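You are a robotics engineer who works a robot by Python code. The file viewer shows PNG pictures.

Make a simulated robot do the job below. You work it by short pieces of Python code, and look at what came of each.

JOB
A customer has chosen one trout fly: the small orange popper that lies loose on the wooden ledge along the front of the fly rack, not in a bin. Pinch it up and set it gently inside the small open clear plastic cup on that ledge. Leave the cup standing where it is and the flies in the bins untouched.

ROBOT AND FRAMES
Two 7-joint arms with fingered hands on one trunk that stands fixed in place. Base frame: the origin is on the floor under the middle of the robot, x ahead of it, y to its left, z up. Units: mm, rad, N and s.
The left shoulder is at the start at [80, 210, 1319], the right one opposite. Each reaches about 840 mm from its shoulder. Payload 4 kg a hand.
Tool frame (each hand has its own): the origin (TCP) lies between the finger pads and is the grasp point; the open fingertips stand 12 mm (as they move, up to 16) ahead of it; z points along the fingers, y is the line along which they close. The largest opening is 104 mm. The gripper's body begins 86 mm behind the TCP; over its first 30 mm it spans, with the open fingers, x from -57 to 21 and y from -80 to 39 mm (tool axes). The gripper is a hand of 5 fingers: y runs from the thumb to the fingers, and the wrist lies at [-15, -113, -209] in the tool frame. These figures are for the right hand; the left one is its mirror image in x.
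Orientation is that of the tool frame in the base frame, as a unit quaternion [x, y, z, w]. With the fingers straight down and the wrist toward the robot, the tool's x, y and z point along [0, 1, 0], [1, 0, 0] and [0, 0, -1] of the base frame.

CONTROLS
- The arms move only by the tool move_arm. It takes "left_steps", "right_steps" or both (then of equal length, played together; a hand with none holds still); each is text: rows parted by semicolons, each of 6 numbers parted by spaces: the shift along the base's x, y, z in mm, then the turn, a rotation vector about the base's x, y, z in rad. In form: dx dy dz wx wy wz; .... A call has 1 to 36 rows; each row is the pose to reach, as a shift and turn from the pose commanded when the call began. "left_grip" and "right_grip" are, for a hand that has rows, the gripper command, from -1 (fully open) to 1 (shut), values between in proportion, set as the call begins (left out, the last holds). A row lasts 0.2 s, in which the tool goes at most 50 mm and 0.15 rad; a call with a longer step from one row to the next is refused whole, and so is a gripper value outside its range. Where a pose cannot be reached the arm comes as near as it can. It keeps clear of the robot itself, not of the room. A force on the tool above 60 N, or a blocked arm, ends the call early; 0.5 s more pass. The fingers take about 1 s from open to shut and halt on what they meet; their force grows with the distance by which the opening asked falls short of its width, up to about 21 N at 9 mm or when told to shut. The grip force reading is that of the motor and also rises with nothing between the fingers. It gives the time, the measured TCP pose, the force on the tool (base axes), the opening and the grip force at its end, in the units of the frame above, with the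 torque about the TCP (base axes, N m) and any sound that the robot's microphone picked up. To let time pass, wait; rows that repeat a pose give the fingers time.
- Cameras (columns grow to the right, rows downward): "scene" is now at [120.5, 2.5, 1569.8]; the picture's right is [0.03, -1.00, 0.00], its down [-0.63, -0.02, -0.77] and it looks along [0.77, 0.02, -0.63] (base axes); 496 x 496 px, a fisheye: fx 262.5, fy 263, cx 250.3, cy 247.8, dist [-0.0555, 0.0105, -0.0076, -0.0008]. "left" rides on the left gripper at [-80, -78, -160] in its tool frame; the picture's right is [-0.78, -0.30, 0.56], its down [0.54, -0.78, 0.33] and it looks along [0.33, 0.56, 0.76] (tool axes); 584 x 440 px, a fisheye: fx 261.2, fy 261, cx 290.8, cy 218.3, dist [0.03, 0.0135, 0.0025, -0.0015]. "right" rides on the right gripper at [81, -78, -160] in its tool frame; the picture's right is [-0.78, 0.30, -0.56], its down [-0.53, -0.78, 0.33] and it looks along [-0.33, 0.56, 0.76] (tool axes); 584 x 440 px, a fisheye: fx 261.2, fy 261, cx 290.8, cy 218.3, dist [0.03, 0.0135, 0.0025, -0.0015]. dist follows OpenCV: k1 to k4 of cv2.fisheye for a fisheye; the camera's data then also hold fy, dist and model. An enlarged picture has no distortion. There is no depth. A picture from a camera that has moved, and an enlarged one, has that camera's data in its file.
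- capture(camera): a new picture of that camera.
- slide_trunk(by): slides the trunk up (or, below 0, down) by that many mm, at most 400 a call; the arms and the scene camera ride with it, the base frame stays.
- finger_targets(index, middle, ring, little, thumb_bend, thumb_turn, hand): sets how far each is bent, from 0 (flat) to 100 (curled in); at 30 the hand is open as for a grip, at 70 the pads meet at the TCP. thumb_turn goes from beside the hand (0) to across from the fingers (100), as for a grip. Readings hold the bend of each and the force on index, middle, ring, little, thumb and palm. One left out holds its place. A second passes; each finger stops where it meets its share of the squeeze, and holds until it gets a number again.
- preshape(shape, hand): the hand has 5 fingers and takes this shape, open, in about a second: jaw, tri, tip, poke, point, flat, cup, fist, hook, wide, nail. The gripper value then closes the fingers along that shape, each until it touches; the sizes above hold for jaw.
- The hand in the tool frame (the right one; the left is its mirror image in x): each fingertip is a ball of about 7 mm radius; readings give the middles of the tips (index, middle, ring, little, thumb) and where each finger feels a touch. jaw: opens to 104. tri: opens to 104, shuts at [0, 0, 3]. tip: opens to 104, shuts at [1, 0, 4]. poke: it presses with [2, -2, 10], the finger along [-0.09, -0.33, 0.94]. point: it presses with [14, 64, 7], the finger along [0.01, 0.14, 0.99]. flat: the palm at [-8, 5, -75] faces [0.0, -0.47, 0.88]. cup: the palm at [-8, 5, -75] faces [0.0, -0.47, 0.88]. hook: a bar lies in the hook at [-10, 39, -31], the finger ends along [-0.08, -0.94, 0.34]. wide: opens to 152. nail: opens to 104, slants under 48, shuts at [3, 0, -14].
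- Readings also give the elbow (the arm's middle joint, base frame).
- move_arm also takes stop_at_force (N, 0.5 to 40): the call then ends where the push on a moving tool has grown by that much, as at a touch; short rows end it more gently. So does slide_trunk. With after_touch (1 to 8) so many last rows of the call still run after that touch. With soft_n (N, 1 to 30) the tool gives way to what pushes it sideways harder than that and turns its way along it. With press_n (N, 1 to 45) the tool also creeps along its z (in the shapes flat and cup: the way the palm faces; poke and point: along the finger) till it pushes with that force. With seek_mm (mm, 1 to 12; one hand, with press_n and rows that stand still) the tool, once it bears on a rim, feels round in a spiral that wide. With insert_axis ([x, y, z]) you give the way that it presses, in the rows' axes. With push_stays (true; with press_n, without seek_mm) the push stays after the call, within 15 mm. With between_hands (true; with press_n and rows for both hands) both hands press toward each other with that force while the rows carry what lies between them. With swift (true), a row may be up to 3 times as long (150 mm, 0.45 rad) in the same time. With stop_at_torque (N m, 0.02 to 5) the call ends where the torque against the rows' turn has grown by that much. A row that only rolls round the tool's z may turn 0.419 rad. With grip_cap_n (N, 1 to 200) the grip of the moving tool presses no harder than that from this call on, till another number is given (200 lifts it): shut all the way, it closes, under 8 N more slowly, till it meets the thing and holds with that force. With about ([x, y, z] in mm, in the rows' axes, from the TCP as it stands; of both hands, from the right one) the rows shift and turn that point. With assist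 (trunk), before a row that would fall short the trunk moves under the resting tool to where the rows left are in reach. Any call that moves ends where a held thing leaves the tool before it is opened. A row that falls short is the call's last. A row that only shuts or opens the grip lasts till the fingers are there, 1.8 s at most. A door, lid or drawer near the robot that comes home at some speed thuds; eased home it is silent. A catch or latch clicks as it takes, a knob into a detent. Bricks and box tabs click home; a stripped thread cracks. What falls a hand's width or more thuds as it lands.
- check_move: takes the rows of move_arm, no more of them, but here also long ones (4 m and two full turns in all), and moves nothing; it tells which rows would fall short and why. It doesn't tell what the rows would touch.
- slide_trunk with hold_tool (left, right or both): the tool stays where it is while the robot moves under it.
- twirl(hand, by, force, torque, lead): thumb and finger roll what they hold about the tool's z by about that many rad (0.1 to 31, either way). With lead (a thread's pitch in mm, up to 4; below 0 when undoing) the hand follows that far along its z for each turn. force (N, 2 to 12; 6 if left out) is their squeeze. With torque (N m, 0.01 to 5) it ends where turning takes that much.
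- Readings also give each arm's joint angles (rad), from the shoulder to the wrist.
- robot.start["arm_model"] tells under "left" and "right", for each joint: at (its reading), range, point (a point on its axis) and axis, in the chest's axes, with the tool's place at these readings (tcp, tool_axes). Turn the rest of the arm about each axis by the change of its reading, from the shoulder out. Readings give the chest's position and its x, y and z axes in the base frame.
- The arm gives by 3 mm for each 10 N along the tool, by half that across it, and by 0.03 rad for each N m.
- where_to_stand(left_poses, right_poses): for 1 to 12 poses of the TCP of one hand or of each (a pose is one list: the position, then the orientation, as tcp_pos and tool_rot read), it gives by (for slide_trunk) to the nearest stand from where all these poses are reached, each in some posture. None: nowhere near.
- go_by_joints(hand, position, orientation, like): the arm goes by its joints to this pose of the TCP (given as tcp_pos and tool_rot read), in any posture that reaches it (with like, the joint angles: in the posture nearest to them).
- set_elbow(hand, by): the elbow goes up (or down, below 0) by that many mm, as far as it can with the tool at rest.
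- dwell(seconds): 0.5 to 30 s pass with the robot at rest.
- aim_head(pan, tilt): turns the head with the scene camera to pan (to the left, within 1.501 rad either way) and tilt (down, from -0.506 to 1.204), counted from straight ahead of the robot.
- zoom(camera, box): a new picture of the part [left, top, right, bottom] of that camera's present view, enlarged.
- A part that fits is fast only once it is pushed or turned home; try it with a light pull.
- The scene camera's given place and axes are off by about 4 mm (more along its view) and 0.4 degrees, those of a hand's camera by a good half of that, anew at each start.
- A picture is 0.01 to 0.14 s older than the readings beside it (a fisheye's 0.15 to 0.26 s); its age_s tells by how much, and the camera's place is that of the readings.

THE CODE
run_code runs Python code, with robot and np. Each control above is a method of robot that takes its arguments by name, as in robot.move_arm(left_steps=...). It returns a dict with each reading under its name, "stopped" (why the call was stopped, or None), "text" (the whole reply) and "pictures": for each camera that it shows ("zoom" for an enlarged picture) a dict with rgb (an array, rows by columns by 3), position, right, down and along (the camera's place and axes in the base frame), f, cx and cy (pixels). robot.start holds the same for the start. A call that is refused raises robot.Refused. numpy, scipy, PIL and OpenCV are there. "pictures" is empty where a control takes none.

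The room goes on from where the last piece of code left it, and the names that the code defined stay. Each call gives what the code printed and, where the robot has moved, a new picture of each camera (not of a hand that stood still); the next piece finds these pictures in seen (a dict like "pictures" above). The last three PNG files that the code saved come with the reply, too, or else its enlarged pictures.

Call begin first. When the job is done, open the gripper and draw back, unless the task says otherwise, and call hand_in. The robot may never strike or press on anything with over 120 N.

Request:
begin()

```text
The code runs in /workdir/runs/start0.
clock: 0.0
left_tcp_pos: [413.5, 217.8, 1089.0]
left_tool_rot: [0.707, 0.707, -0.001, -0.001]
left_force: [-0.4, 0.3, -0.5]
left_torque: [0.01, 0.0, 0.02]
left_gripper_width: 103.4
left_grasp_force: 0.1
left_shape: jaw
left_bend: [30.0, 30.0, 30.0, 30.0, 30.0, 97.0]
left_finger forces: [0.0, 0.0, 0.0, 0.0, 0.1, 0.0]
left_fingertips: [[-5.5, 57.9, 3.0], [10.7, 58.9, 3.5], [28.1, 60.4, -0.1], [42.7, 57.2, -19.4], [0.2, -59.0, 2.1]]
left_joint angles: [0.093, 0.351, 0.012, 2.265, 0.065, -1.969, -0.059]
left_elbow: [162.1, 215.4, 1029.4]
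right_tcp_pos: [567.7, -165.6, 1143.2]
right_tool_rot: [0.707, 0.707, -0.001, -0.001]
right_force: [-1.1, 0.8, 0.1]
right_torque: [0.03, -0.02, 0.04]
right_gripper_width: 103.5
right_grasp_force: 0.1
right_shape: jaw
right_bend: [30.0, 30.0, 30.0, 30.0, 30.0, 97.0]
right_finger forces: [0.0, 0.1, 0.0, 0.0, 0.0, 0.0]
right_fingertips: [[5.1, 58.2, 2.9], [-11.2, 58.9, 3.8], [-27.9, 59.4, -0.1], [-42.5, 56.7, -19.3], [-0.4, -58.9, 2.6]]
right_joint angles: [0.122, 0.855, -0.276, 1.662, 0.133, -1.843, 0.211]
right_elbow: [291.6, -239.6, 1103.0]
trunk travel left (down, up): [-694.0, 146.0]
chest position: [3.0, -0.1, 1319.0]
chest axes: [[1.0, -0.0002, -0.0025], [0.0002, 1.0, -0.0001], [0.0025, 0.0001, 1.0]]
head pan, tilt: [0.028, 0.684]
at 0 s; pictures: scene, right, left
```

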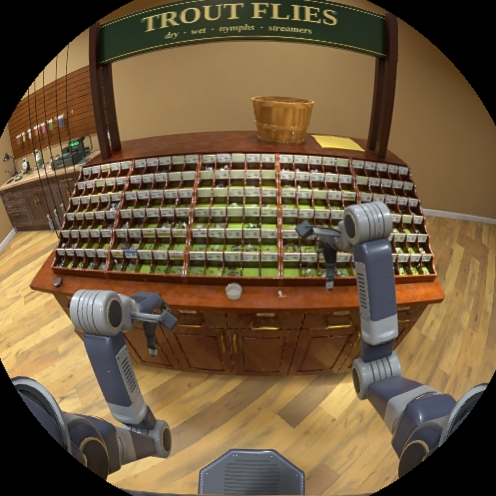

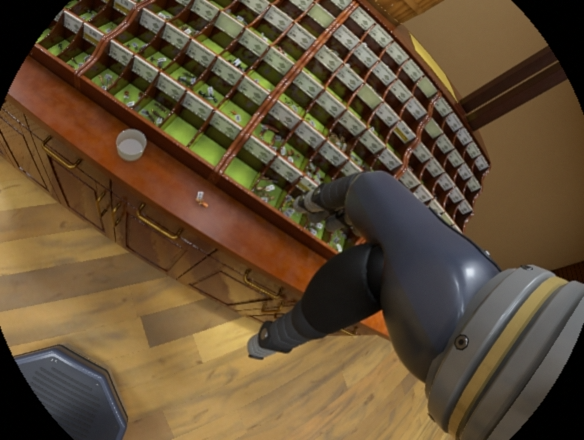

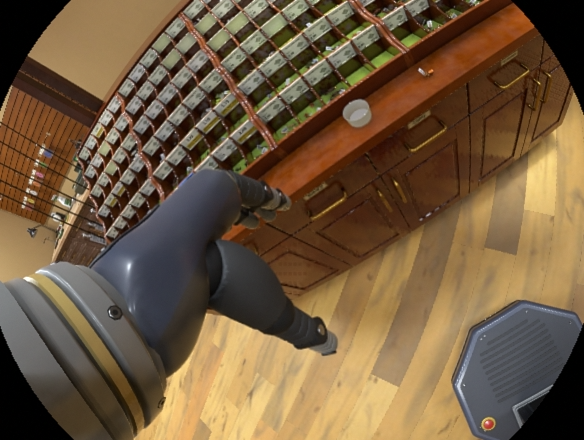

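```python
import numpy as np, cv2
from PIL import Image
print(robot.start.keys())
P=robot.start['pictures']
for k,v in P.items():
    print(k,{a:b for a,b in v.items() if a!='rgb'})
z1=robot.zoom(camera='scene',box=[215,255,305,325])
z2=robot.zoom(camera='right',box=[165,165,240,230])
z3=robot.zoom(camera='left',box=[390,40,460,105])
for z in (z1,z2,z3):
    print(z['text']); print({a:b for a,b in z['pictures']['zoom'].items() if a!='rgb'})
```

```text
dict_keys(['stopped', 'text', 'clock', 'left_tcp_pos', 'left_tool_rot', 'left_force', 'left_torque', 'left_gripper_width', 'left_grasp_force', 'left_shape', 'left_bend', 'left_finger forces', 'left_fingertips', 'left_joint angles', 'left_elbow', 'right_tcp_pos', 'right_tool_rot', 'right_force', 'right_torque', 'right_gripper_width', 'right_grasp_force', 'right_shape', 'right_bend', 'right_finger forces', 'right_fingertips', 'right_joint angles', 'right_elbow', 'trunk travel left (down, up)', 'chest position', 'chest axes', 'head pan, tilt', 'pictures', 'arm_model'])
scene {'position': array([ 120.5,    2.5, 1569.8]), 'right': array([ 0.0273, -0.9996,  0.    ]), 'down': array([-0.6337, -0.0173, -0.7734]), 'along': array([ 0.7731,  0.0211, -0.6339]), 'f': 262.5, 'cx': 250.3, 'cy': 247.8, 'fy': 263.0, 'dist': array([-0.0555,  0.0105, -0.0076, -0.0008]), 'model': 'fisheye', 'age_s': 0.231}
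right {'position': array([ 489.9,  -84.5, 1302. ]), 'right': array([ 0.2961, -0.7761,  0.5568]), 'down': array([-0.7772, -0.5346, -0.3319]), 'along': array([ 0.5553, -0.3345, -0.7615]), 'f': 261.2, 'cx': 290.8, 'cy': 218.3, 'fy': 261.0, 'dist': array([ 0.03  ,  0.0135,  0.0025, -0.0015]), 'model': 'fisheye', 'age_s': 0.17}
left {'position': array([ 336.2,  137.8, 1249.4]), 'right': array([-0.2965, -0.7761, -0.5565]), 'down': array([-0.7772,  0.5347, -0.3316]), 'along': array([ 0.555 ,  0.3342, -0.7618]), 'f': 261.2, 'cx': 290.8, 'cy': 218.3, 'fy': 261.0, 'dist': array([ 0.03  ,  0.0135,  0.0025, -0.0015]), 'model': 'fisheye', 'age_s': 0.206}
5.25 times; it has an f, cx and cy of its own
{'position': array([ 120.5,    2.5, 1569.8]), 'right': array([ 0.0273, -0.9996,  0.    ]), 'down': array([-0.6337, -0.0173, -0.7734]), 'along': array([ 0.7731,  0.0211, -0.6339]), 'f': 1379.0, 'cx': 192.9, 'cy': 15.6, 'age_s': 0.231}
6.81 times; it has an f, cx and cy of its own
{'position': array([ 489.9,  -84.5, 1302. ]), 'right': array([ 0.2961, -0.7761,  0.5568]), 'down': array([-0.7772, -0.5346, -0.3319]), 'along': array([ 0.5553, -0.3345, -0.7615]), 'f': 1778.7, 'cx': 934.0, 'cy': 446.7, 'age_s': 0.17}
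4.83 times; it has an f, cx and cy of its own
{'position': array([ 336.2,  137.8, 1249.4]), 'right': array([-0.2965, -0.7761, -0.5565]), 'down': array([-0.7772,  0.5347, -0.3316]), 'along': array([ 0.555 ,  0.3342, -0.7618]), 'f': 1262.4, 'cx': -533.3, 'cy': 1185.8, 'age_s': 0.206}
at 0 s; pictures: 002_zoom.png, 003_zoom.png, 004_zoom.png
```

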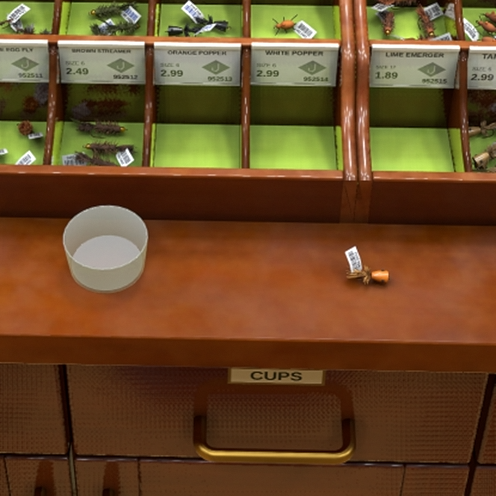

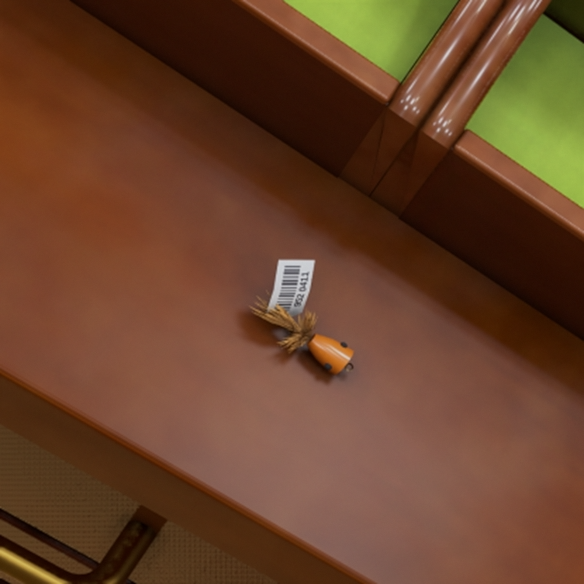

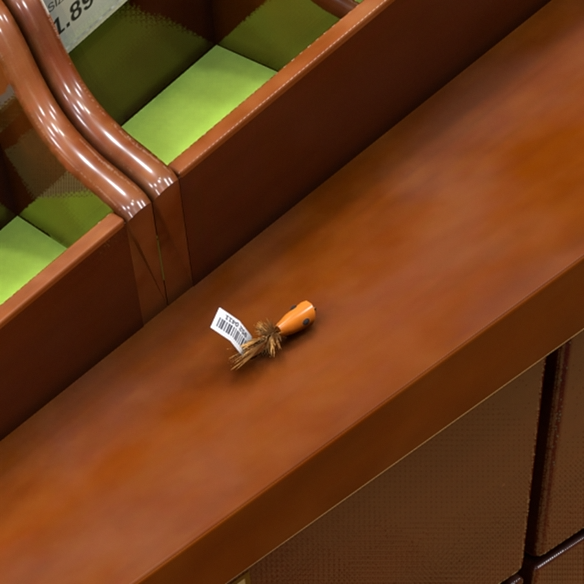

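```python
def ray(c,u,v):
    x=(u-c['cx'])/c['f']; y=(v-c['cy'])/c.get('fy',c['f'])
    if c.get('model')=='fisheye':
        td=np.hypot(x,y); k=c['dist']; t=td
        for _ in range(20):
            t=td/(1+k[0]*t**2+k[1]*t**4+k[2]*t**6+k[3]*t**8)
        s=np.sin(t)/max(td,1e-9)
        d=x*s*c['right']+y*s*c['down']+np.cos(t)*c['along']
    else:
        d=x*c['right']+y*c['down']+c['along']
    return np.array(c['position'],float),d/np.linalg.norm(d)
def proj(c,p):
    q=np.array(p,float)-c['position']; x,y,z=q@c['right'],q@c['down'],q@c['along']
    if c.get('model')=='fisheye':
        r=np.hypot(x,y); t=np.arctan2(r,z); k=c['dist']
        td=t*(1+k[0]*t**2+k[1]*t**4+k[2]*t**6+k[3]*t**8)
        return np.array([c['cx']+c['f']*td*x/r,c['cy']+c['fy']*td*y/r])
    return np.array([c['cx']+c['f']*x/z,c['cy']+c['f']*y/z])
def tri(rays):
    A=np.zeros((3,3));b=np.zeros(3)
    for o,d in rays:
        M=np.eye(3)-np.outer(d,d);A+=M;b+=M@o
    p=np.linalg.solve(A,b)
    return p,[np.linalg.norm((np.eye(3)-np.outer(d,d))@(p-o)) for o,d in rays]
def onz(c,u,v,z):
    o,d=ray(c,u,v); return o+d*(z-o[2])/d[2]
Z1,Z2,Z3=[z['pictures']['zoom'] for z in (z1,z2,z3)]
print('body',tri([ray(Z1,380,276),ray(Z2,331,354),ray(Z3,297,318)]))
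print('body hands',tri([ray(Z2,331,354),ray(Z3,297,318)]))
print('tail',tri([ray(Z1,347,277),ray(Z2,252,305),ray(Z3,232,364)]))
print('tag corner',tri([ray(Z2,279,260),ray(Z3,211,327)]),tri([ray(Z2,315,260),ray(Z3,220,307)]))
print('post',tri([ray(Z2,372,195),ray(Z3,168,305)]))
z4=robot.zoom(camera='right',box=[100,115,165,180])
z5=robot.zoom(camera='left',box=[325,80,390,145])
z6=robot.zoom(camera='scene',box=[25,230,445,330])
Z4,Z5,Z6=[z['pictures']['zoom'] for z in (z4,z5,z6)]
```

```text
body (array([ 732.39738783, -105.72371275,  846.81643313]), [np.float64(2.4008644509526227), np.float64(0.6941816834794754), np.float64(3.0335951456214825)])
body hands (array([ 731.82912982, -104.60240495,  849.39830239]), [np.float64(1.7493308185632708), np.float64(1.7493308185633705)])
tail (array([731.14571834, -82.40506443, 848.41570406]), [np.float64(3.916880127663366), np.float64(0.7057315067964198), np.float64(3.937617902171806)])
tag corner (array([739.58306786, -80.01707007, 864.01889056]), [np.float64(1.676945196554227), np.float64(1.6769451965542512)]) (array([746.37148526, -87.47508327, 862.48201108]), [np.float64(1.6752304286057713), np.float64(1.675230428605755)])
post (array([786.5325147 , -90.62895317, 842.3279834 ]), [np.float64(1.560014597962749), np.float64(1.560014597962638)])
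at 0 s; pictures: 005_zoom.png, 006_zoom.png, 007_zoom.png
```

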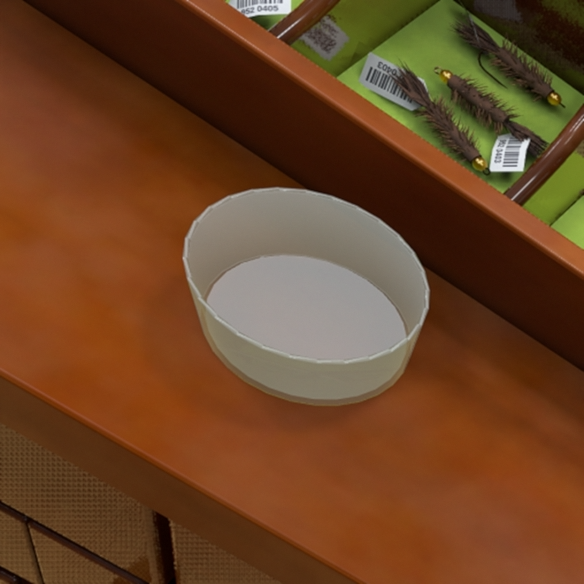

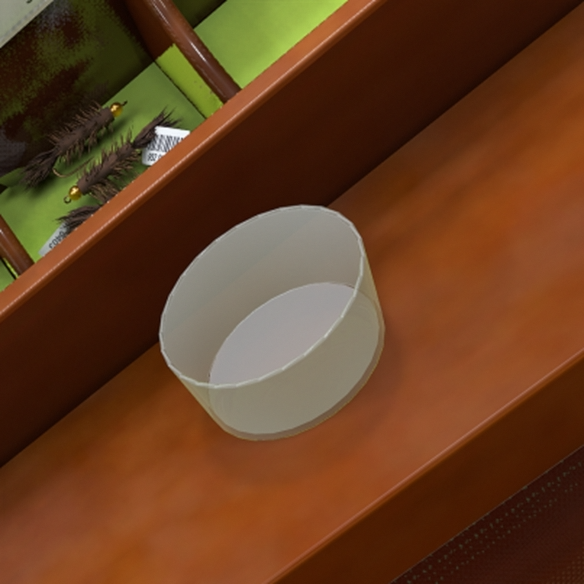

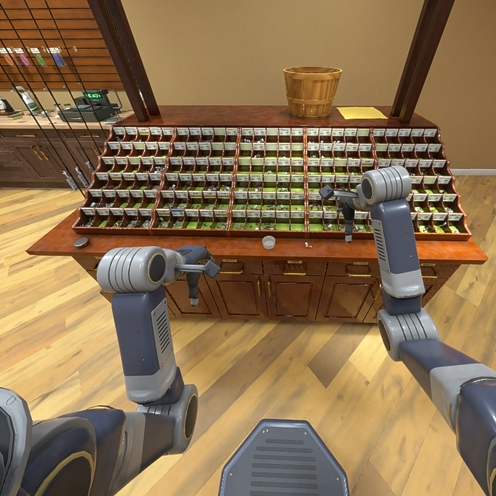

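```python
from scipy.optimize import least_squares
from scipy.spatial.transform import Rotation as R
rim={ 'r':(Z4,[(185,258),(196,217),(230,196),(277,188),(330,196),(380,221),(415,255),(429,295),(418,332),(388,353),(338,363),(290,356),(240,335),(202,298)]),
      'l':(Z5,[(161,338),(170,296),(200,255),(250,219),(300,205),(340,214),(362,245),(358,290),(330,332),(280,368),(235,384),(200,384),(173,370)]),
      's':(Z1,[(63,240),(75,215),(105,206),(135,215),(148,238),(135,261),(105,270),(75,261)])}
def res(p,keys):
    out=[]
    for k in keys:
        c,pts=rim[k]
        for u,v in pts:
            q=onz(c,u,v,p[2]); out.append(np.hypot(*(q[:2]-p[:2]))-p[3])
    return out
for keys in ('rl','rls'):
    s=least_squares(res,[740,70,870,30],args=(keys,)); print(keys,s.x,np.std(s.fun))
for z in (843,):
    print('base r',[onz(Z4,u,v,z).round(1) for u,v in [(215,355),(270,394),(330,406),(380,395),(405,370)]])
    print('edge r',onz(Z2,0,372,z),onz(Z2,365,582,z), onz(Z4,0,372,z),onz(Z4,330,582,z))
    print('back r',onz(Z2,75,0,z),onz(Z2,583,340,z),onz(Z4,70,30,z),onz(Z4,583,370,z))
print('wall top',tri([ray(Z2,390,104),ray(Z3,126,220)]),tri([ray(Z2,455,150),ray(Z3,177,177)]))
q=[0.7071,0.7071,0,0]
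print(robot.where_to_stand(right_poses=[[732,-105,850]+q,[740,70,850]+q,[732,-105,950]+q])['text'])
import json; print(robot.start['arm_model']['right'])
```

```text
rl [743.27237615  80.95981672 871.2107004   28.28892356] 1.082301805553361
rls [742.35745774  80.33812025 870.66866411  28.42094   ] 2.2012469011598443
base r [array([719. ,  91.2, 843. ]), array([717.5,  74.7, 843. ]), array([724.3,  62. , 843. ]), array([736.3,  55.1, 843. ]), array([748.1,  55.3, 843. ])]
edge r [680.77462136 -42.3561343  843.        ] [ 680.8800087  -144.86508742  843.        ] [681.89278401 120.43164512 843.        ] [676.81684346  29.88095688 843.        ]
back r [7.84327603e+02 1.05988109e-01 8.43000000e+02] [ 782.87997534 -164.9717415   843.        ] [784.25905146 177.87729352 843.        ] [783.75471594  19.90631924 843.        ]
wall top (array([785.56801272, -80.68212748, 886.84516219]), [np.float64(1.7246696955332546), np.float64(1.7246696955335503)]) (array([ 786.55761098, -100.8186239 ,  885.65697214]), [np.float64(2.3546114417489075), np.float64(2.354611441748774)])
by: None
{'at': [0.122, 0.85504, -0.27646, 1.66208, 0.13282, -1.84359, 0.21049], 'range': [[-1.8675, 1.8675], [-1.15192, 2.16421], [-2.56563, 2.56563], [0.03491, 2.56563], [-2.86234, 2.86234], [-2.00713, 2.00713], [-3.00197, 3.00197]], 'point': [[76.5, -210.1, 70.3], [76.7, -210.1, 0.3], [144.2, -218.3, -58.6], [288.7, -241.5, -210.6], [328.9, -220.7, -123.6], [448.6, -179.5, 36.4], [490.9, -179.6, -19.3]], 'axis': [[0.0025, 0.0001, -1.0], [-0.1217, -0.9926, -0.0004], [0.7506, -0.0918, -0.6544], [0.0602, -0.9767, 0.206], [0.5868, 0.2016, 0.7842], [0.1665, -0.9779, 0.1267], [0.605, -0.0002, -0.7962]], 'slides': [False, False, False, False, False, False, False], 'tcp': [562.9, -164.6, -172.4], 'tool_axes': [[-0.0001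, 1.0, -0.0003], [1.0, 0.0001, 0.004], [0.004, -0.0003, -1.0]]}
at 0 s; pictures: scene
```

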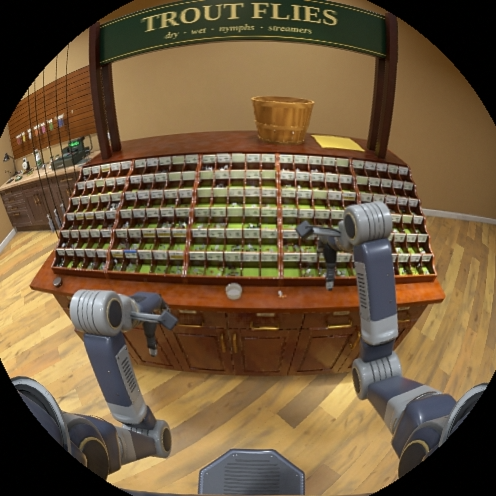

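```python
R0=R.from_quat([0.70710678,0.70710678,0,0])
def ori(yaw=0,lean=0):
    # lean: fingers point forward (away from the robot) by that angle; yaw about base z
    return R.from_euler('z',yaw,degrees=True)*R.from_euler('y',-lean,degrees=True)*R0
print('fly',robot.where_to_stand(right_poses=[[732,-105,850]+list(ori().as_quat()),[732,-105,920]+list(ori().as_quat())])['text'])
for yaw in (0,20):
  for lean in (0,5,10,15,20):
    r=robot.where_to_stand(right_poses=[[743,81,855]+list(ori(yaw,lean).as_quat()),[743,81,920]+list(ori(yaw,lean).as_quat())])
    print(yaw,lean,r['text'].split('\n')[0])
def show(r,h='right'):
    print('stopped',r['stopped'],'clock',r['clock'])
    for k in ('tcp_pos','tool_rot','force','torque','gripper_width','grasp_force','bend','finger forces','fingertips','joint angles','elbow'):
        print(' ',k,r.get(h+'_'+k))
r=robot.preshape(shape='tip',hand='right'); show(r)
r=robot.move_arm(right_steps='0 0 0 0 0 0',right_grip=0.6); show(r)
robot.zoom(camera='scene',box=[280,200,380,300])
r=robot.preshape(shape='nail',hand='right'); show(r)
r=robot.move_arm(right_steps='0 0 0 0 0 0',right_grip=0.6); show(r)
robot.zoom(camera='scene',box=[280,200,380,300])
print(r['text'])
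```

```text
fly by: -200.0
0 0 by: None
0 5 by: None
0 10 by: None
0 15 by: None
0 20 by: -300.0
20 0 by: None
20 5 by: None
20 10 by: None
20 15 by: -200.0
20 20 by: -300.0
stopped None clock 0.9
  tcp_pos [567.9, -165.4, 1143.6]
  tool_rot [0.707, 0.707, -0.001, -0.001]
  force [0.5, 0.0, 0.8]
  torque [0.01, 0.0, 0.0]
  gripper_width 98.3
  grasp_force 0.1
  bend [31.0, 90.0, 94.0, 92.0, 30.0, 97.0]
  finger forces [0.0, 0.0, 0.0, 0.1, 0.0, 0.0]
  fingertips [[0.3, 58.1, 1.6], [-8.7, -3.1, -42.8], [-24.7, -7.5, -53.2], [-36.6, -9.1, -54.9], [-0.4, -58.9, 2.6]]
  joint angles [0.122, 0.857, -0.276, 1.66, 0.133, -1.845, 0.211]
  elbow [292.6, -240.1, 1108.4]
stopped None clock 3.6
  tcp_pos [566.7, -163.8, 1144.0]
  tool_rot [0.707, 0.707, -0.001, -0.001]
  force [-0.4, 0.2, 0.6]
  torque [-0.02, 0.0, 0.0]
  gripper_width 19.2
  grasp_force 0.1
  bend [62.0, 93.0, 95.0, 96.0, 63.0, 100.0]
  finger forces [0.0, 0.0, 0.0, 0.0, 0.0, 0.0]
  fingertips [[0.2, 17.4, 4.9], [-8.8, -4.2, -47.1], [-25.0, -6.7, -55.0], [-36.3, -7.3, -61.9], [-0.3, -17.4, 3.0]]
  joint angles [0.122, 0.855, -0.276, 1.667, 0.133, -1.85, 0.211]
  elbow [291.7, -241.2, 1106.2]
stopped None clock 4.5
  tcp_pos [566.7, -163.9, 1144.0]
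  tool_rot [0.707, 0.707, -0.001, -0.001]
  force [-0.7, 0.4, -0.4]
  torque [0.01, -0.02, -0.02]
  gripper_width 99.0
  grasp_force 0.0
  bend [31.0, 93.0, 95.0, 96.0, 33.0, 98.0]
  finger forces [0.0, 0.0, 0.0, 0.0, 0.1, 0.0]
  fingertips [[-0.5, 57.9, 3.7], [-8.8, -4.2, -47.1], [-25.0, -6.7, -55.0], [-36.3, -7.3, -61.9], [0.2, -57.4, 2.2]]
  joint angles [0.122, 0.855, -0.276, 1.667, 0.133, -1.85, 0.211]
  elbow [291.7, -241.2, 1106.2]
stopped None clock 6.5
  tcp_pos [566.7, -163.9, 1144.0]
  tool_rot [0.707, 0.707, -0.001, -0.001]
  force [0.3, 0.9, -0.1]
  torque [0.01, 0.02, -0.01]
  gripper_width 20.7
  grasp_force 0.1
  bend [72.0, 93.0, 95.0, 96.0, 50.0, 100.0]
  finger forces [0.1, 0.0, 0.0, 0.0, 0.1, 0.0]
  fingertips [[2.4, 17.0, -14.0], [-8.8, -4.2, -47.1], [-25.0, -6.7, -55.0], [-36.2, -8.0, -61.2], [2.2, -18.5, -14.3]]
  joint angles [0.122, 0.855, -0.276, 1.667, 0.133, -1.85, 0.211]
  elbow [291.7, -241.2, 1106.2]
clock: 6.5
left_tcp_pos: [413.7, 217.8, 1089.5]
left_tool_rot: [0.707, 0.707, -0.001, -0.001]
left_force: [-0.8, -0.4, 0.3]
left_mean force: [0.09, 0.12, -0.12]
left_torque: [-0.02, 0.01, -0.01]
left_gripper_width: 103.4
left_grasp_force: 0.1
left_shape: jaw
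left_bend: [30.0, 30.0, 30.0, 30.0, 30.0, 97.0]
left_finger forces: [0.1, 0.0, 0.0, 0.1, 0.1, 0.1]
left_fingertips: [[-5.5, 57.9, 3.0], [10.7, 58.9, 3.5], [28.1, 60.4, -0.1], [42.7, 57.2, -19.4], [0.2, -59.0, 2.1]]
left_joint angles: [0.091, 0.354, 0.012, 2.264, 0.063, -1.972, -0.059]
left_elbow: [166.8, 220.7, 1028.4]
right_tcp_pos: [566.7, -163.9, 1144.0]
right_tool_rot: [0.707, 0.707, -0.001, -0.001]
right_force: [0.3, 0.9, -0.1]
right_mean force: [0.16, -0.02, 0.02]
right_torque: [0.01, 0.02, -0.01]
right_gripper_width: 20.7
right_grasp_force: 0.1
right_shape: nail
right_bend: [72.0, 93.0, 95.0, 96.0, 50.0, 100.0]
right_finger forces: [0.1, 0.0, 0.0, 0.0, 0.1, 0.0]
right_fingertips: [[2.4, 17.0, -14.0], [-8.8, -4.2, -47.1], [-25.0, -6.7, -55.0], [-36.2, -8.0, -61.2], [2.2, -18.5, -14.3]]
right_joint angles: [0.122, 0.855, -0.276, 1.667, 0.133, -1.85, 0.211]
right_elbow: [291.7, -241.2, 1106.2]
right joints allow a turn about the tool's z of: [2.269, -2.269]
trunk travel left (down, up): [-694.0, 146.0]
chest position: [3.0, -0.1, 1319.0]
chest axes: [[1.0, 0.0, -0.0025], [0.0, 1.0, 0.0], [0.0025, 0.0, 1.0]]
head pan, tilt: [0.028, 0.684]
at 7 s; pictures: scene, right, 023_zoom.png, 026_zoom.png
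```

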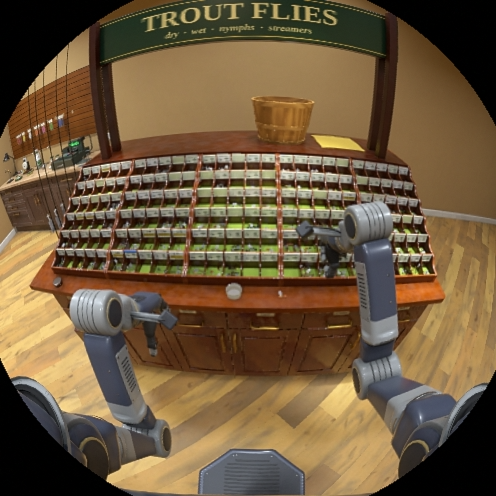

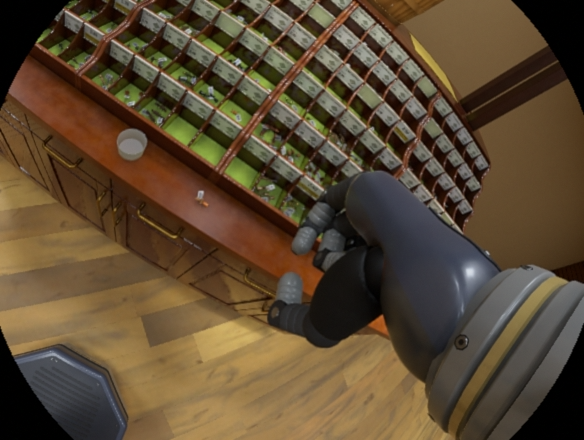

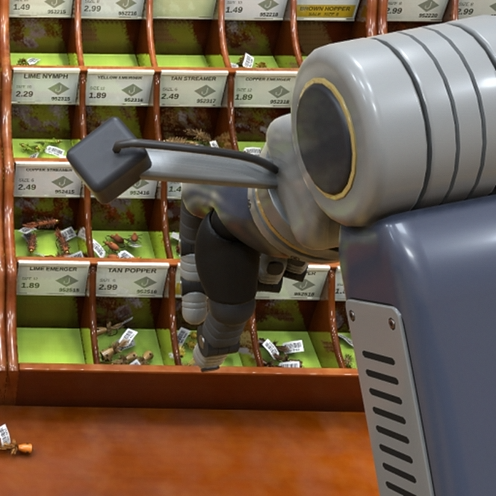

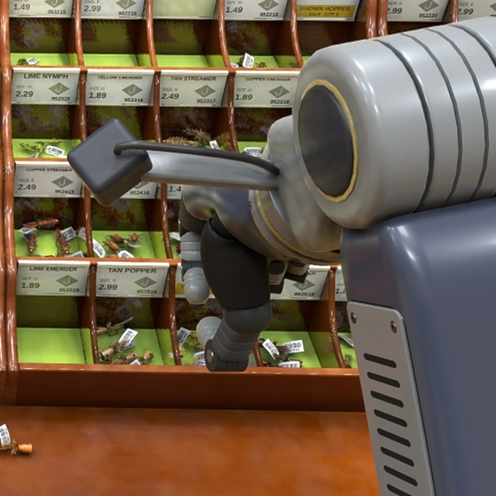

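```python
last={}
def upd(r):
    global last
    last=r; return r
def pose(h,r=None):
    r=r or last
    return np.array(r[h+'_tcp_pos'],float),R.from_quat(r[h+'_tool_rot'])
def rows(dp,dw,step=30,astep=0.1,hold=0,n=None):
    dp=np.array(dp,float);dw=np.array(dw,float)
    if n is None: n=int(max(1,np.ceil(np.linalg.norm(dp)/step),np.ceil(np.linalg.norm(dw)/astep)))
    L=[np.r_[dp*(i+1)/n,dw*(i+1)/n] for i in range(n)]
    L+= [L[-1]]*hold
    return '; '.join(' '.join('%.4f'%x for x in l) for l in L)
def goto(h,p=None,Rt=None,step=30,astep=0.1,check=False,hold=0,**kw):
    p0,Ro=pose(h)
    dp=np.zeros(3) if p is None else np.array(p,float)-p0
    dw=np.zeros(3) if Rt is None else (Rt*Ro.inv()).as_rotvec()
    s=rows(dp,dw,step,astep,hold)
    if check:
        return robot.check_move(**{h+'_steps':s})['text']
    return upd(robot.move_arm(**{h+'_steps':s},**kw))
r=upd(robot.preshape(shape='tip',hand='right'))
r=upd(robot.move_arm(right_steps='0 0 0 0 0 0',right_grip=0.6))
r=upd(robot.slide_trunk(by=-220)); show(r); show(r,'left'); print(r['chest position'])
print(goto('right',[600,-130,960],ori(),check=True))
print(goto('left',[520,200,900],ori(-70,0),check=True))
```

```text
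stopped None clock 12.8
  tcp_pos [566.4, -165.6, 924.7]
  tool_rot [0.707, 0.707, -0.001, -0.001]
  force [0.1, -0.6, 0.0]
  torque [0.0, -0.01, -0.03]
  gripper_width 17.4
  grasp_force 0.1
  bend [61.0, 93.0, 95.0, 96.0, 63.0, 100.0]
  finger forces [0.0, 0.0, 0.0, 0.0, 0.0, 0.0]
  fingertips [[0.9, 17.8, 3.2], [-8.8, -4.2, -47.1], [-25.0, -6.7, -55.0], [-36.2, -8.0, -61.2], [0.0, -17.4, 2.9]]
  joint angles [0.12, 0.853, -0.274, 1.667, 0.131, -1.848, 0.209]
  elbow [291.1, -243.3, 887.2]
stopped None clock 12.8
  tcp_pos [413.7, 218.1, 869.9]
  tool_rot [0.707, 0.707, 0.0, 0.0]
  force [0.1, 0.1, -0.5]
  torque [0.0, -0.02, 0.01]
  gripper_width 103.4
  grasp_force 0.2
  bend [30.0, 30.0, 30.0, 30.0, 30.0, 97.0]
  finger forces [0.0, 0.1, 0.0, 0.0, 0.0, 0.0]
  fingertips [[-5.5, 57.9, 3.0], [10.7, 58.9, 3.5], [28.1, 60.4, -0.1], [42.7, 57.2, -19.4], [0.2, -59.0, 2.1]]
  joint angles [0.089, 0.351, 0.016, 2.264, 0.063, -1.969, -0.063]
  elbow [164.7, 217.0, 809.1]
[2.9, -0.1, 1099.0]
every row is in reach
right fingertips at the last pose, as now bent (base frame): [[618.0, -128.0, 955.0], [597.0, -138.0, 1006.0], [594.0, -154.0, 1014.0], [593.0, -165.0, 1021.0], [583.0, -129.0, 956.0]]
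every row is in reach
left fingertips at the last pose, as now bent (base frame): [[532.0, 143.0, 897.0], [549.0, 147.0, 896.0], [565.0, 152.0, 900.0], [578.0, 160.0, 919.0], [498.0, 255.0, 898.0]]
at 13 s; pictures: scene, right, left
```

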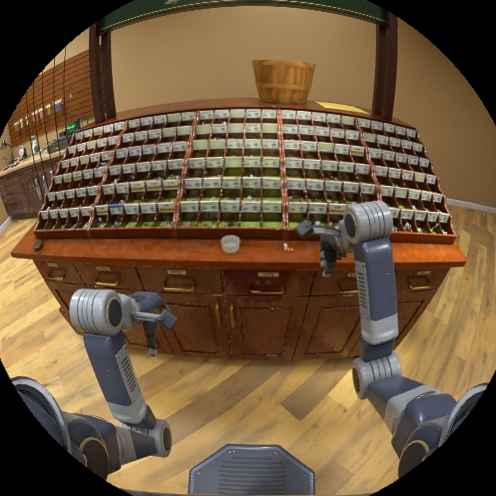

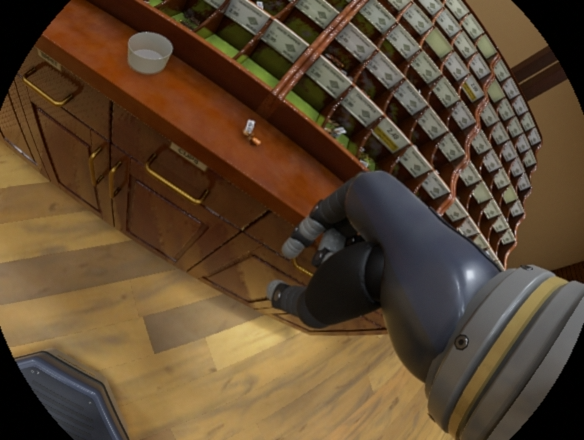

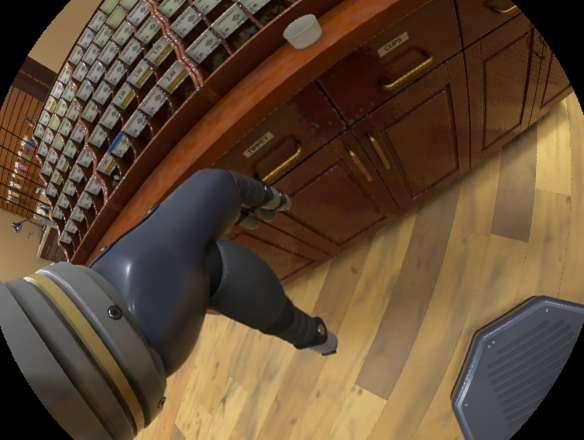

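```python
def handcam(h,p,Rt):
    s=-1 if h=='left' else 1
    c=dict(P[h]); c.pop('rgb')
    p0=np.array(robot.start[h+'_tcp_pos']);Rs=R.from_quat(robot.start[h+'_tool_rot'])
    D=Rt*Rs.inv()
    c['position']=np.array(p)+D.apply(P[h]['position']-p0)
    for k in ('right','down','along'): c[k]=D.apply(P[h][k])
    return c
for p,yaw,lean in [([600,260,900],-50,20),([620,280,900],-70,20),([620,280,920],-70,35),([620,280,900],-60,35)]:
    c=handcam('left',p,ori(yaw,lean))
    print(p,yaw,lean,c['position'].round(),proj(c,[732,-105,847]).round(),proj(c,[743,81,860]).round(),proj(c,[732,-105,950]).round())
    print(goto('left',p,ori(yaw,lean),check=True))
```

```text
[600, 260, 900] -50 20 [ 457.  307. 1024.] [348.  99.] [300. 162.] [316.  55.]
every row is in reach
left fingertips at the last pose, as now bent (base frame): [[629.0, 213.0, 917.0], [643.0, 223.0, 916.0], [656.0, 234.0, 920.0], [661.0, 251.0, 937.0], [563.0, 301.0, 878.0]]
[620, 280, 900] -70 20 [ 501.  373. 1024.] [302. 126.] [273. 182.] [270.  89.]
every row is in reach
left fingertips at the last pose, as now bent (base frame): [[632.0, 225.0, 917.0], [648.0, 230.0, 916.0], [664.0, 236.0, 920.0], [675.0, 250.0, 937.0], [599.0, 331.0, 878.0]]
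[620, 280, 920] -70 35 [ 492.  399. 1007.] [337. 171.] [305. 220.] [309. 134.]
every row is in reach
left fingertips at the last pose, as now bent (base frame): [[629.0, 231.0, 950.0], [646.0, 235.0, 950.0], [661.0, 243.0, 954.0], [671.0, 260.0, 968.0], [602.0, 323.0, 884.0]]
[620, 280, 900] -60 35 [473. 375. 987.] [359. 147.] [317. 196.] [329. 107.]
every row is in reach
left fingertips at the last pose, as now bent (base frame): [[638.0, 233.0, 930.0], [653.0, 241.0, 930.0], [667.0, 251.0, 934.0], [673.0, 270.0, 948.0], [595.0, 320.0, 864.0]]
at 13 s; pictures: scene
```

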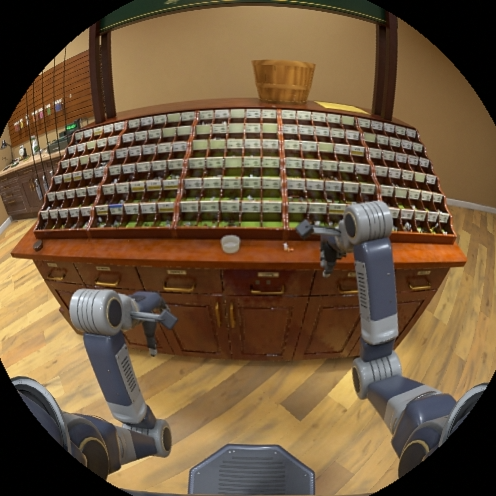

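```python
r=goto('left',[610,230,930],ori(-60,20)); show(r,'left')
print(goto('right',[715,-105,945],ori(),check=True))
r=goto('right',[680,-105,950],ori(),stop_at_force=8); show(r)
def zoomat(cam,p,half=25,src=None):
    c=(src or robot.capture(camera=cam)['pictures'])[cam]
    u,v=proj(c,p)
    H,W=c['rgb'].shape[:2]
    u=min(max(u,half),W-half); v=min(max(v,half),H-half)
    z=robot.zoom(camera=cam,box=[int(round(u-half)),int(round(v-half)),int(round(u+half)),int(round(v+half))])
    return z['pictures']['zoom']
A=zoomat('right',[732,-105,847],35)
B=zoomat('left',[690,-105,960],55)
```

```text
stopped None clock 15.5
  tcp_pos [607.2, 229.9, 931.4]
  tool_rot [0.951, 0.253, 0.045, 0.17]
  force [-0.2, -0.5, -0.1]
  torque [0.0, -0.01, 0.06]
  gripper_width 103.4
  grasp_force 0.1
  bend [30.0, 30.0, 30.0, 30.0, 30.0, 97.0]
  finger forces [0.0, 0.0, 0.1, 0.1, 0.0, 0.0]
  fingertips [[-5.5, 57.9, 3.0], [10.7, 58.9, 3.5], [28.1, 60.4, -0.1], [42.7, 57.2, -19.4], [0.2, -59.0, 2.1]]
  joint angles [0.305, 0.99, 0.152, 1.133, 0.899, -1.812, -1.082]
  elbow [311.2, 279.6, 915.1]
every row is in reach
right fingertips at the last pose, as now bent (base frame): [[732.0, -104.0, 941.0], [711.0, -114.0, 991.0], [708.0, -130.0, 999.0], [707.0, -141.0, 1006.0], [697.0, -105.0, 941.0]]
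stopped None clock 21.1
  tcp_pos [681.5, -103.1, 948.4]
  tool_rot [0.707, 0.707, -0.002, -0.001]
  force [-0.5, 0.4, 1.1]
  torque [0.0, 0.02, 0.03]
  gripper_width 17.4
  grasp_force 0.0
  bend [61.0, 93.0, 95.0, 96.0, 63.0, 100.0]
  finger forces [0.0, 0.1, 0.1, 0.0, 0.1, 0.1]
  fingertips [[0.9, 17.8, 3.2], [-8.8, -4.2, -47.1], [-25.0, -6.7, -55.0], [-36.2, -8.0, -61.2], [0.0, -17.4, 2.9]]
  joint angles [-0.045, 1.176, -0.276, 1.068, 0.112, -1.59, 0.276]
  elbow [351.3, -200.5, 963.0]
at 21 s; pictures: scene, right, left, 043_zoom.png, 045_zoom.png
```

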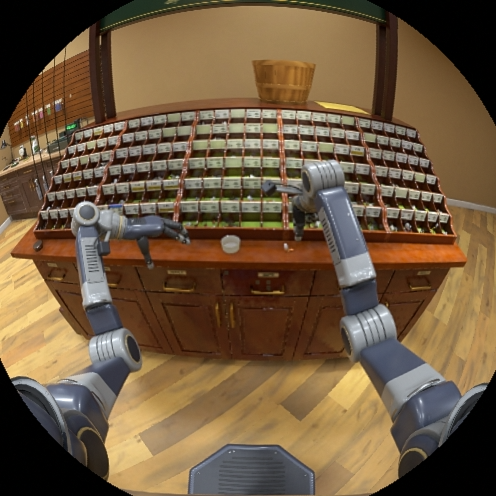

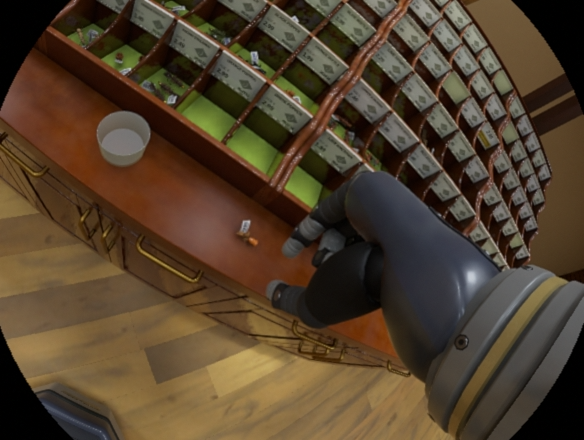

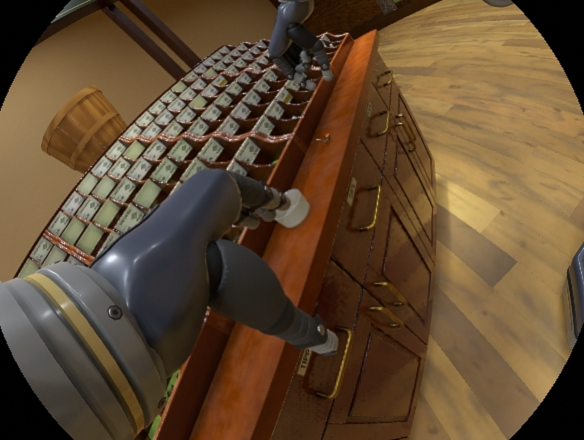

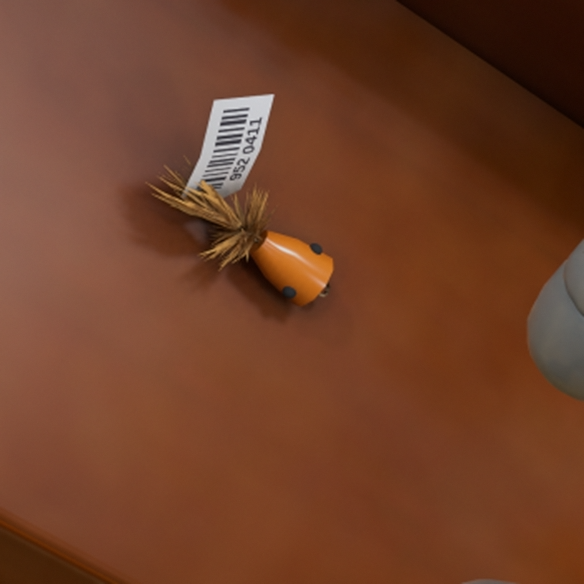

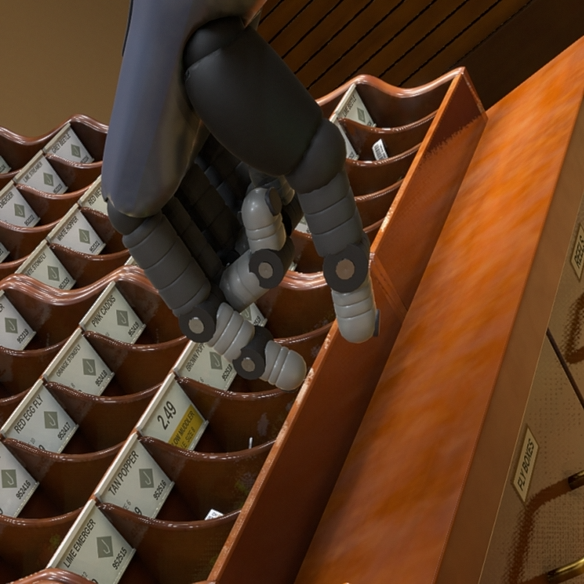

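```python
def ony(c,u,v,y):
    o,d=ray(c,u,v); return o+d*(y-o[1])/d[1]
p0,Rr=pose('right')
for n,(u,v) in dict(itip=(288,371),iDIP=(250,364),iPIP=(197,326),iMCP=(135,215),ttip=(357,324),tIP=(345,269),tMCP=(318,160)).items():
    q=ony(B,u,v,p0[1]+(0 if 'tip' in n else 7)); print(n,(q-p0).round(1))
print('eye far',tri([ray(A,316,248),ray(Z2,344,344),ray(Z3,293,307)]))
print('eye near',tri([ray(A,289,292),ray(Z2,327,367),ray(Z3,306,323)]))
print('eyes right only',tri([ray(A,316,248),ray(Z2,344,344)]),tri([ray(A,289,292),ray(Z2,327,367)]))
print('tag',tri([ray(A,214,99),ray(Z2,279,260)]),tri([ray(A,274,94),ray(Z2,315,260)]))
C=zoomat('left',[732,-105,847],20)
D=zoomat('scene',[732,-105,847],20)
```

```text
itip [13.7 -0.  -0.7]
iDIP [22.   7.  11.9]
iPIP [31.8  7.  35.6]
iMCP [26.4  7.  79.3]
ttip [-21.1  -0.   -0.7]
tIP [-31.1   7.   19.6]
tMCP [-42.2   7.   53.2]
eye far (array([ 736.57868543, -105.54470697,  850.02625938]), [np.float64(1.296835246477693), np.float64(2.2897201895771895), np.float64(1.451637310004802)])
eye near (array([ 729.72975722, -105.38121187,  846.86103206]), [np.float64(1.257256982359976), np.float64(2.361446580980135), np.float64(1.3661228982221152)])
eyes right only (array([ 741.76875528, -107.67104543,  838.77039405]), [np.float64(0.9205265398768997), np.float64(0.9205265398768729)]) (array([ 734.33436   , -107.36903065,  836.31237502]), [np.float64(1.133278732481141), np.float64(1.1332787324810767)])
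tag (array([746.26392547, -80.92118057, 851.72103744]), [np.float64(1.1013280952855504), np.float64(1.1013280952853535)]) (array([752.60941152, -88.53925209, 851.14217662]), [np.float64(1.0561766761014808), np.float64(1.0561766761012557)])
at 21 s; pictures: 048_zoom.png, 050_zoom.png
```

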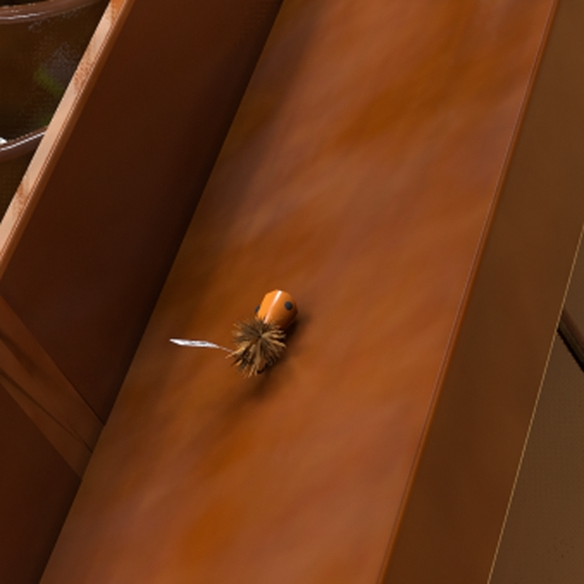

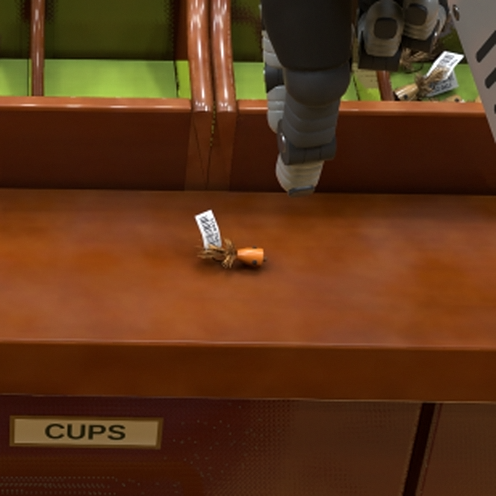

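```python
r=goto('right',[725,-105,915],ori(),stop_at_force=5); show(r)
r=goto('right',[732,-105,882],ori(),step=10,stop_at_force=3,hold=2); show(r)
A2=zoomat('right',[732,-105,865],45)
C2=zoomat('left',[732,-105,875],30)
D2=zoomat('scene',[732,-105,865],20)
```

```text
stopped None clock 24.0
  tcp_pos [724.2, -106.1, 915.0]
  tool_rot [0.707, 0.707, 0.001, 0.002]
  force [-0.4, -0.5, -0.3]
  torque [0.0, 0.01, 0.05]
  gripper_width 17.4
  grasp_force 0.1
  bend [61.0, 93.0, 95.0, 96.0, 63.0, 100.0]
  finger forces [0.0, 0.0, 0.0, 0.1, 0.0, 0.0]
  fingertips [[0.9, 17.8, 3.2], [-8.8, -4.2, -47.1], [-25.0, -6.7, -55.0], [-36.2, -8.0, -61.2], [0.0, -17.4, 2.9]]
  joint angles [-0.059, 1.222, -0.269, 0.826, 0.11, -1.389, 0.253]
  elbow [355.8, -198.6, 979.9]
stopped None clock 25.9
  tcp_pos [730.2, -105.4, 883.2]
  tool_rot [0.707, 0.707, 0.001, 0.002]
  force [-0.7, -0.5, -0.5]
  torque [-0.01, -0.02, 0.02]
  gripper_width 17.4
  grasp_force 0.1
  bend [61.0, 93.0, 95.0, 96.0, 63.0, 100.0]
  finger forces [0.0, 0.0, 0.0, 0.1, 0.0, 0.0]
  fingertips [[0.9, 17.8, 3.2], [-8.8, -4.2, -47.1], [-25.0, -6.7, -55.0], [-36.2, -8.0, -61.2], [0.0, -17.4, 2.9]]
  joint angles [-0.063, 1.183, -0.272, 0.778, 0.101, -1.304, 0.258]
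  elbow [350.5, -198.4, 967.4]
at 26 s; pictures: scene, right, 054_zoom.png, 056_zoom.png, 058_zoom.png
```

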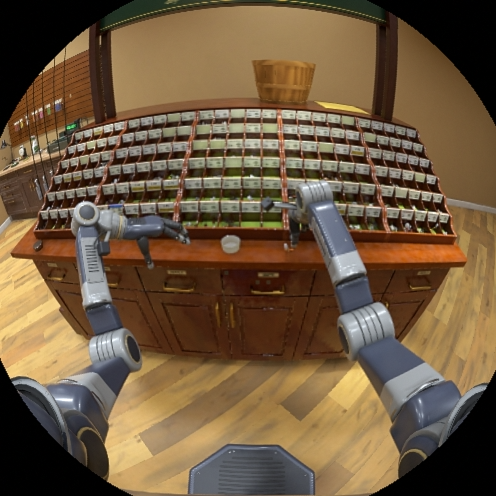

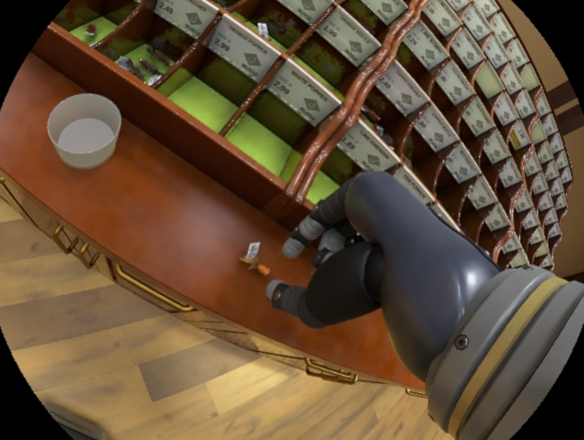

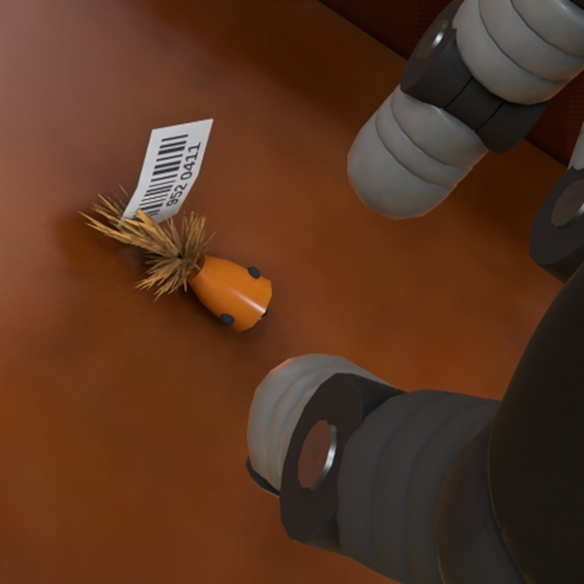

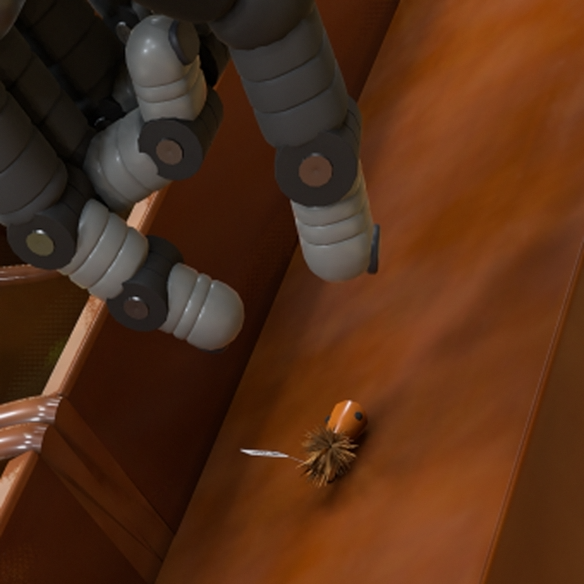

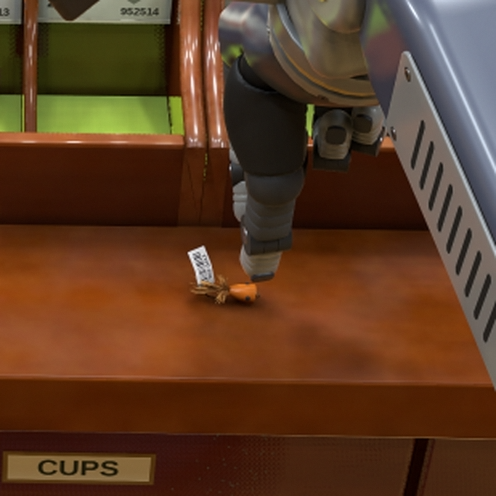

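```python
def tips(r=None,h='right'):
    r=r or last
    p,Rr=pose(h,r); T=np.array(r[h+'_fingertips'])
    return p+Rr.apply(T[0]),p+Rr.apply(T[4])
ti,tt=tips()
for n,c in (('A2',A2),('C2',C2),('D2',D2)):
    print(n,c['f'],proj(c,ti).round(1),proj(c,tt).round(1),'mm/px',np.linalg.norm(ti-c['position'])/c['f'])
def corr(c,pred,obs):
    c=dict(c); d=np.mean(np.array(obs,float)-np.array([proj(c,p) for p in pred]),axis=0)
    c['cx']+=d[0]; c['cy']+=d[1]; print('shift',d.round(1)); return c
A2c=corr(A2,[ti],[(399,166)])
C2c=corr(C2,[ti,tt],[(211,317),(335,247)])
D2c=corr(D2,[tt],[(260,262)])
for n,a,c,d in (('eyefar',(254,272),(329,421),None),('eyenear',(227,319),(358,416),(251,298)),('body',(236,295),(346,420),(245,292))):
    rs=[ray(A2c,*a),ray(C2c,*c)]
    print(n,'raw',tri([ray(A2,*a),ray(C2,*c)])[0].round(1),'corr',tri(rs))
    if d: print('   +scene',tri(rs+[ray(D2c,*d)]))
print('right only',tri([ray(A,316,248),ray(A2,254,272)]),tri([ray(A,289,292),ray(A2,227,319)]))
for z in (843,846,849):
    print(z,'neck',onz(A2c,197,274,z).round(1),'face',onz(A2c,256,306,z).round(1),'tail',onz(A2c,92,212,z).round(1))
```

```text
A2 1592.4 [397.5 143.3] [314.4 402.4] mm/px 0.12812041999153634
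C2 2170.9 [212.1 324.6] [341.  253.7] mm/px 0.2389419601589531
D2 1850.3 [243.9 198.9] [254.4 250.8] mm/px 0.42745177379948646
shift [ 1.5 22.7]
shift [-3.6 -7.1]
shift [ 5.6 11.2]
eyefar raw [ 739.  -106.6  845.6] corr (array([ 741.2222174 , -106.58607277,  843.5140007 ]), [np.float64(0.8447414577580318), np.float64(0.8447414577581479)])
eyenear raw [ 731.7 -106.   844. ] corr (array([ 733.87164216, -106.04230237,  841.84934549]), [np.float64(0.7169127552124338), np.float64(0.7169127552123287)])
   +scene (array([ 734.48464094, -106.92511696,  841.843816  ]), [np.float64(1.0951599755055657), np.float64(0.9406026450933465), np.float64(1.3010957078136305)])
body raw [ 735.  -105.9  844.4] corr (array([ 737.20919601, -105.88214093,  842.28597276]), [np.float64(0.9956045899562034), np.float64(0.9956045899561103)])
   +scene (array([ 737.06174165, -105.34093168,  843.23235423]), [np.float64(0.69568384879353), np.float64(1.4297016723432094), np.float64(0.8265849498466705)])
right only (array([ 732.7222827 , -101.69727271,  858.11445399]), [np.float64(0.022619459862638202), np.float64(0.02261945986237965)]) (array([ 726.33570469, -101.70328119,  855.28649769]), [np.float64(0.02426039009711986), np.float64(0.024260390097146044)])
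843 neck [737.6 -98.6 843. ] face [ 737.9 -108.7  843. ] tail [737.8 -81.  843. ]
846 neck [736.3 -97.5 846. ] face [ 736.6 -107.4  846. ] tail [736.5 -80.2 846. ]
849 neck [735.  -96.4 849. ] face [ 735.3 -106.2  849. ] tail [735.2 -79.3 849. ]
at 26 s; pictures: none, as the robot has not moved
```

```python
p0,Rr=pose('right')
for n,(u,v) in dict(itip=(211,317),iDIP=(135,305),iPIP=(39,243),ttip=(335,247),tIP=(315,171),tMCP=(262,5)).items():
    q=ony(C2c,u,v,p0[1]+(0 if 'tip' in n else 8)); print(n,(q-p0).round(1))
r=goto('right',[735.5,-104.5,861],ori(),step=4,stop_at_force=2,hold=2); show(r)
A3=zoomat('right',[735,-105,852],40)
C3=zoomat('left',[740,-105,865],28)
D3=zoomat('scene',[735,-105,855],20)
```

```text
itip [17.8  0.  -3.7]
iDIP [26.2  8.  10.4]
iPIP [36.1  8.  33.1]
ttip [-16.8   0.   -2.9]
tIP [-27.5   8.   16.8]
tMCP [-37.8   8.   50.2]
stopped None clock 27.7
  tcp_pos [735.0, -105.6, 859.9]
  tool_rot [0.707, 0.707, 0.001, 0.0]
  force [-0.1, -0.3, -0.1]
  torque [0.02, -0.01, -0.02]
  gripper_width 17.4
  grasp_force 0.1
  bend [61.0, 93.0, 95.0, 96.0, 63.0, 100.0]
  finger forces [0.0, 0.0, 0.0, 0.0, 0.0, 0.0]
  fingertips [[0.9, 17.8, 3.2], [-8.8, -4.2, -47.1], [-25.0, -6.7, -55.0], [-36.2, -8.0, -61.2], [0.0, -17.4, 2.9]]
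  joint angles [-0.068, 1.171, -0.271, 0.723, 0.101, -1.239, 0.258]
  elbow [350.0, -198.1, 963.2]
at 28 s; pictures: scene, right, 062_zoom.png, 064_zoom.png, 066_zoom.png
```

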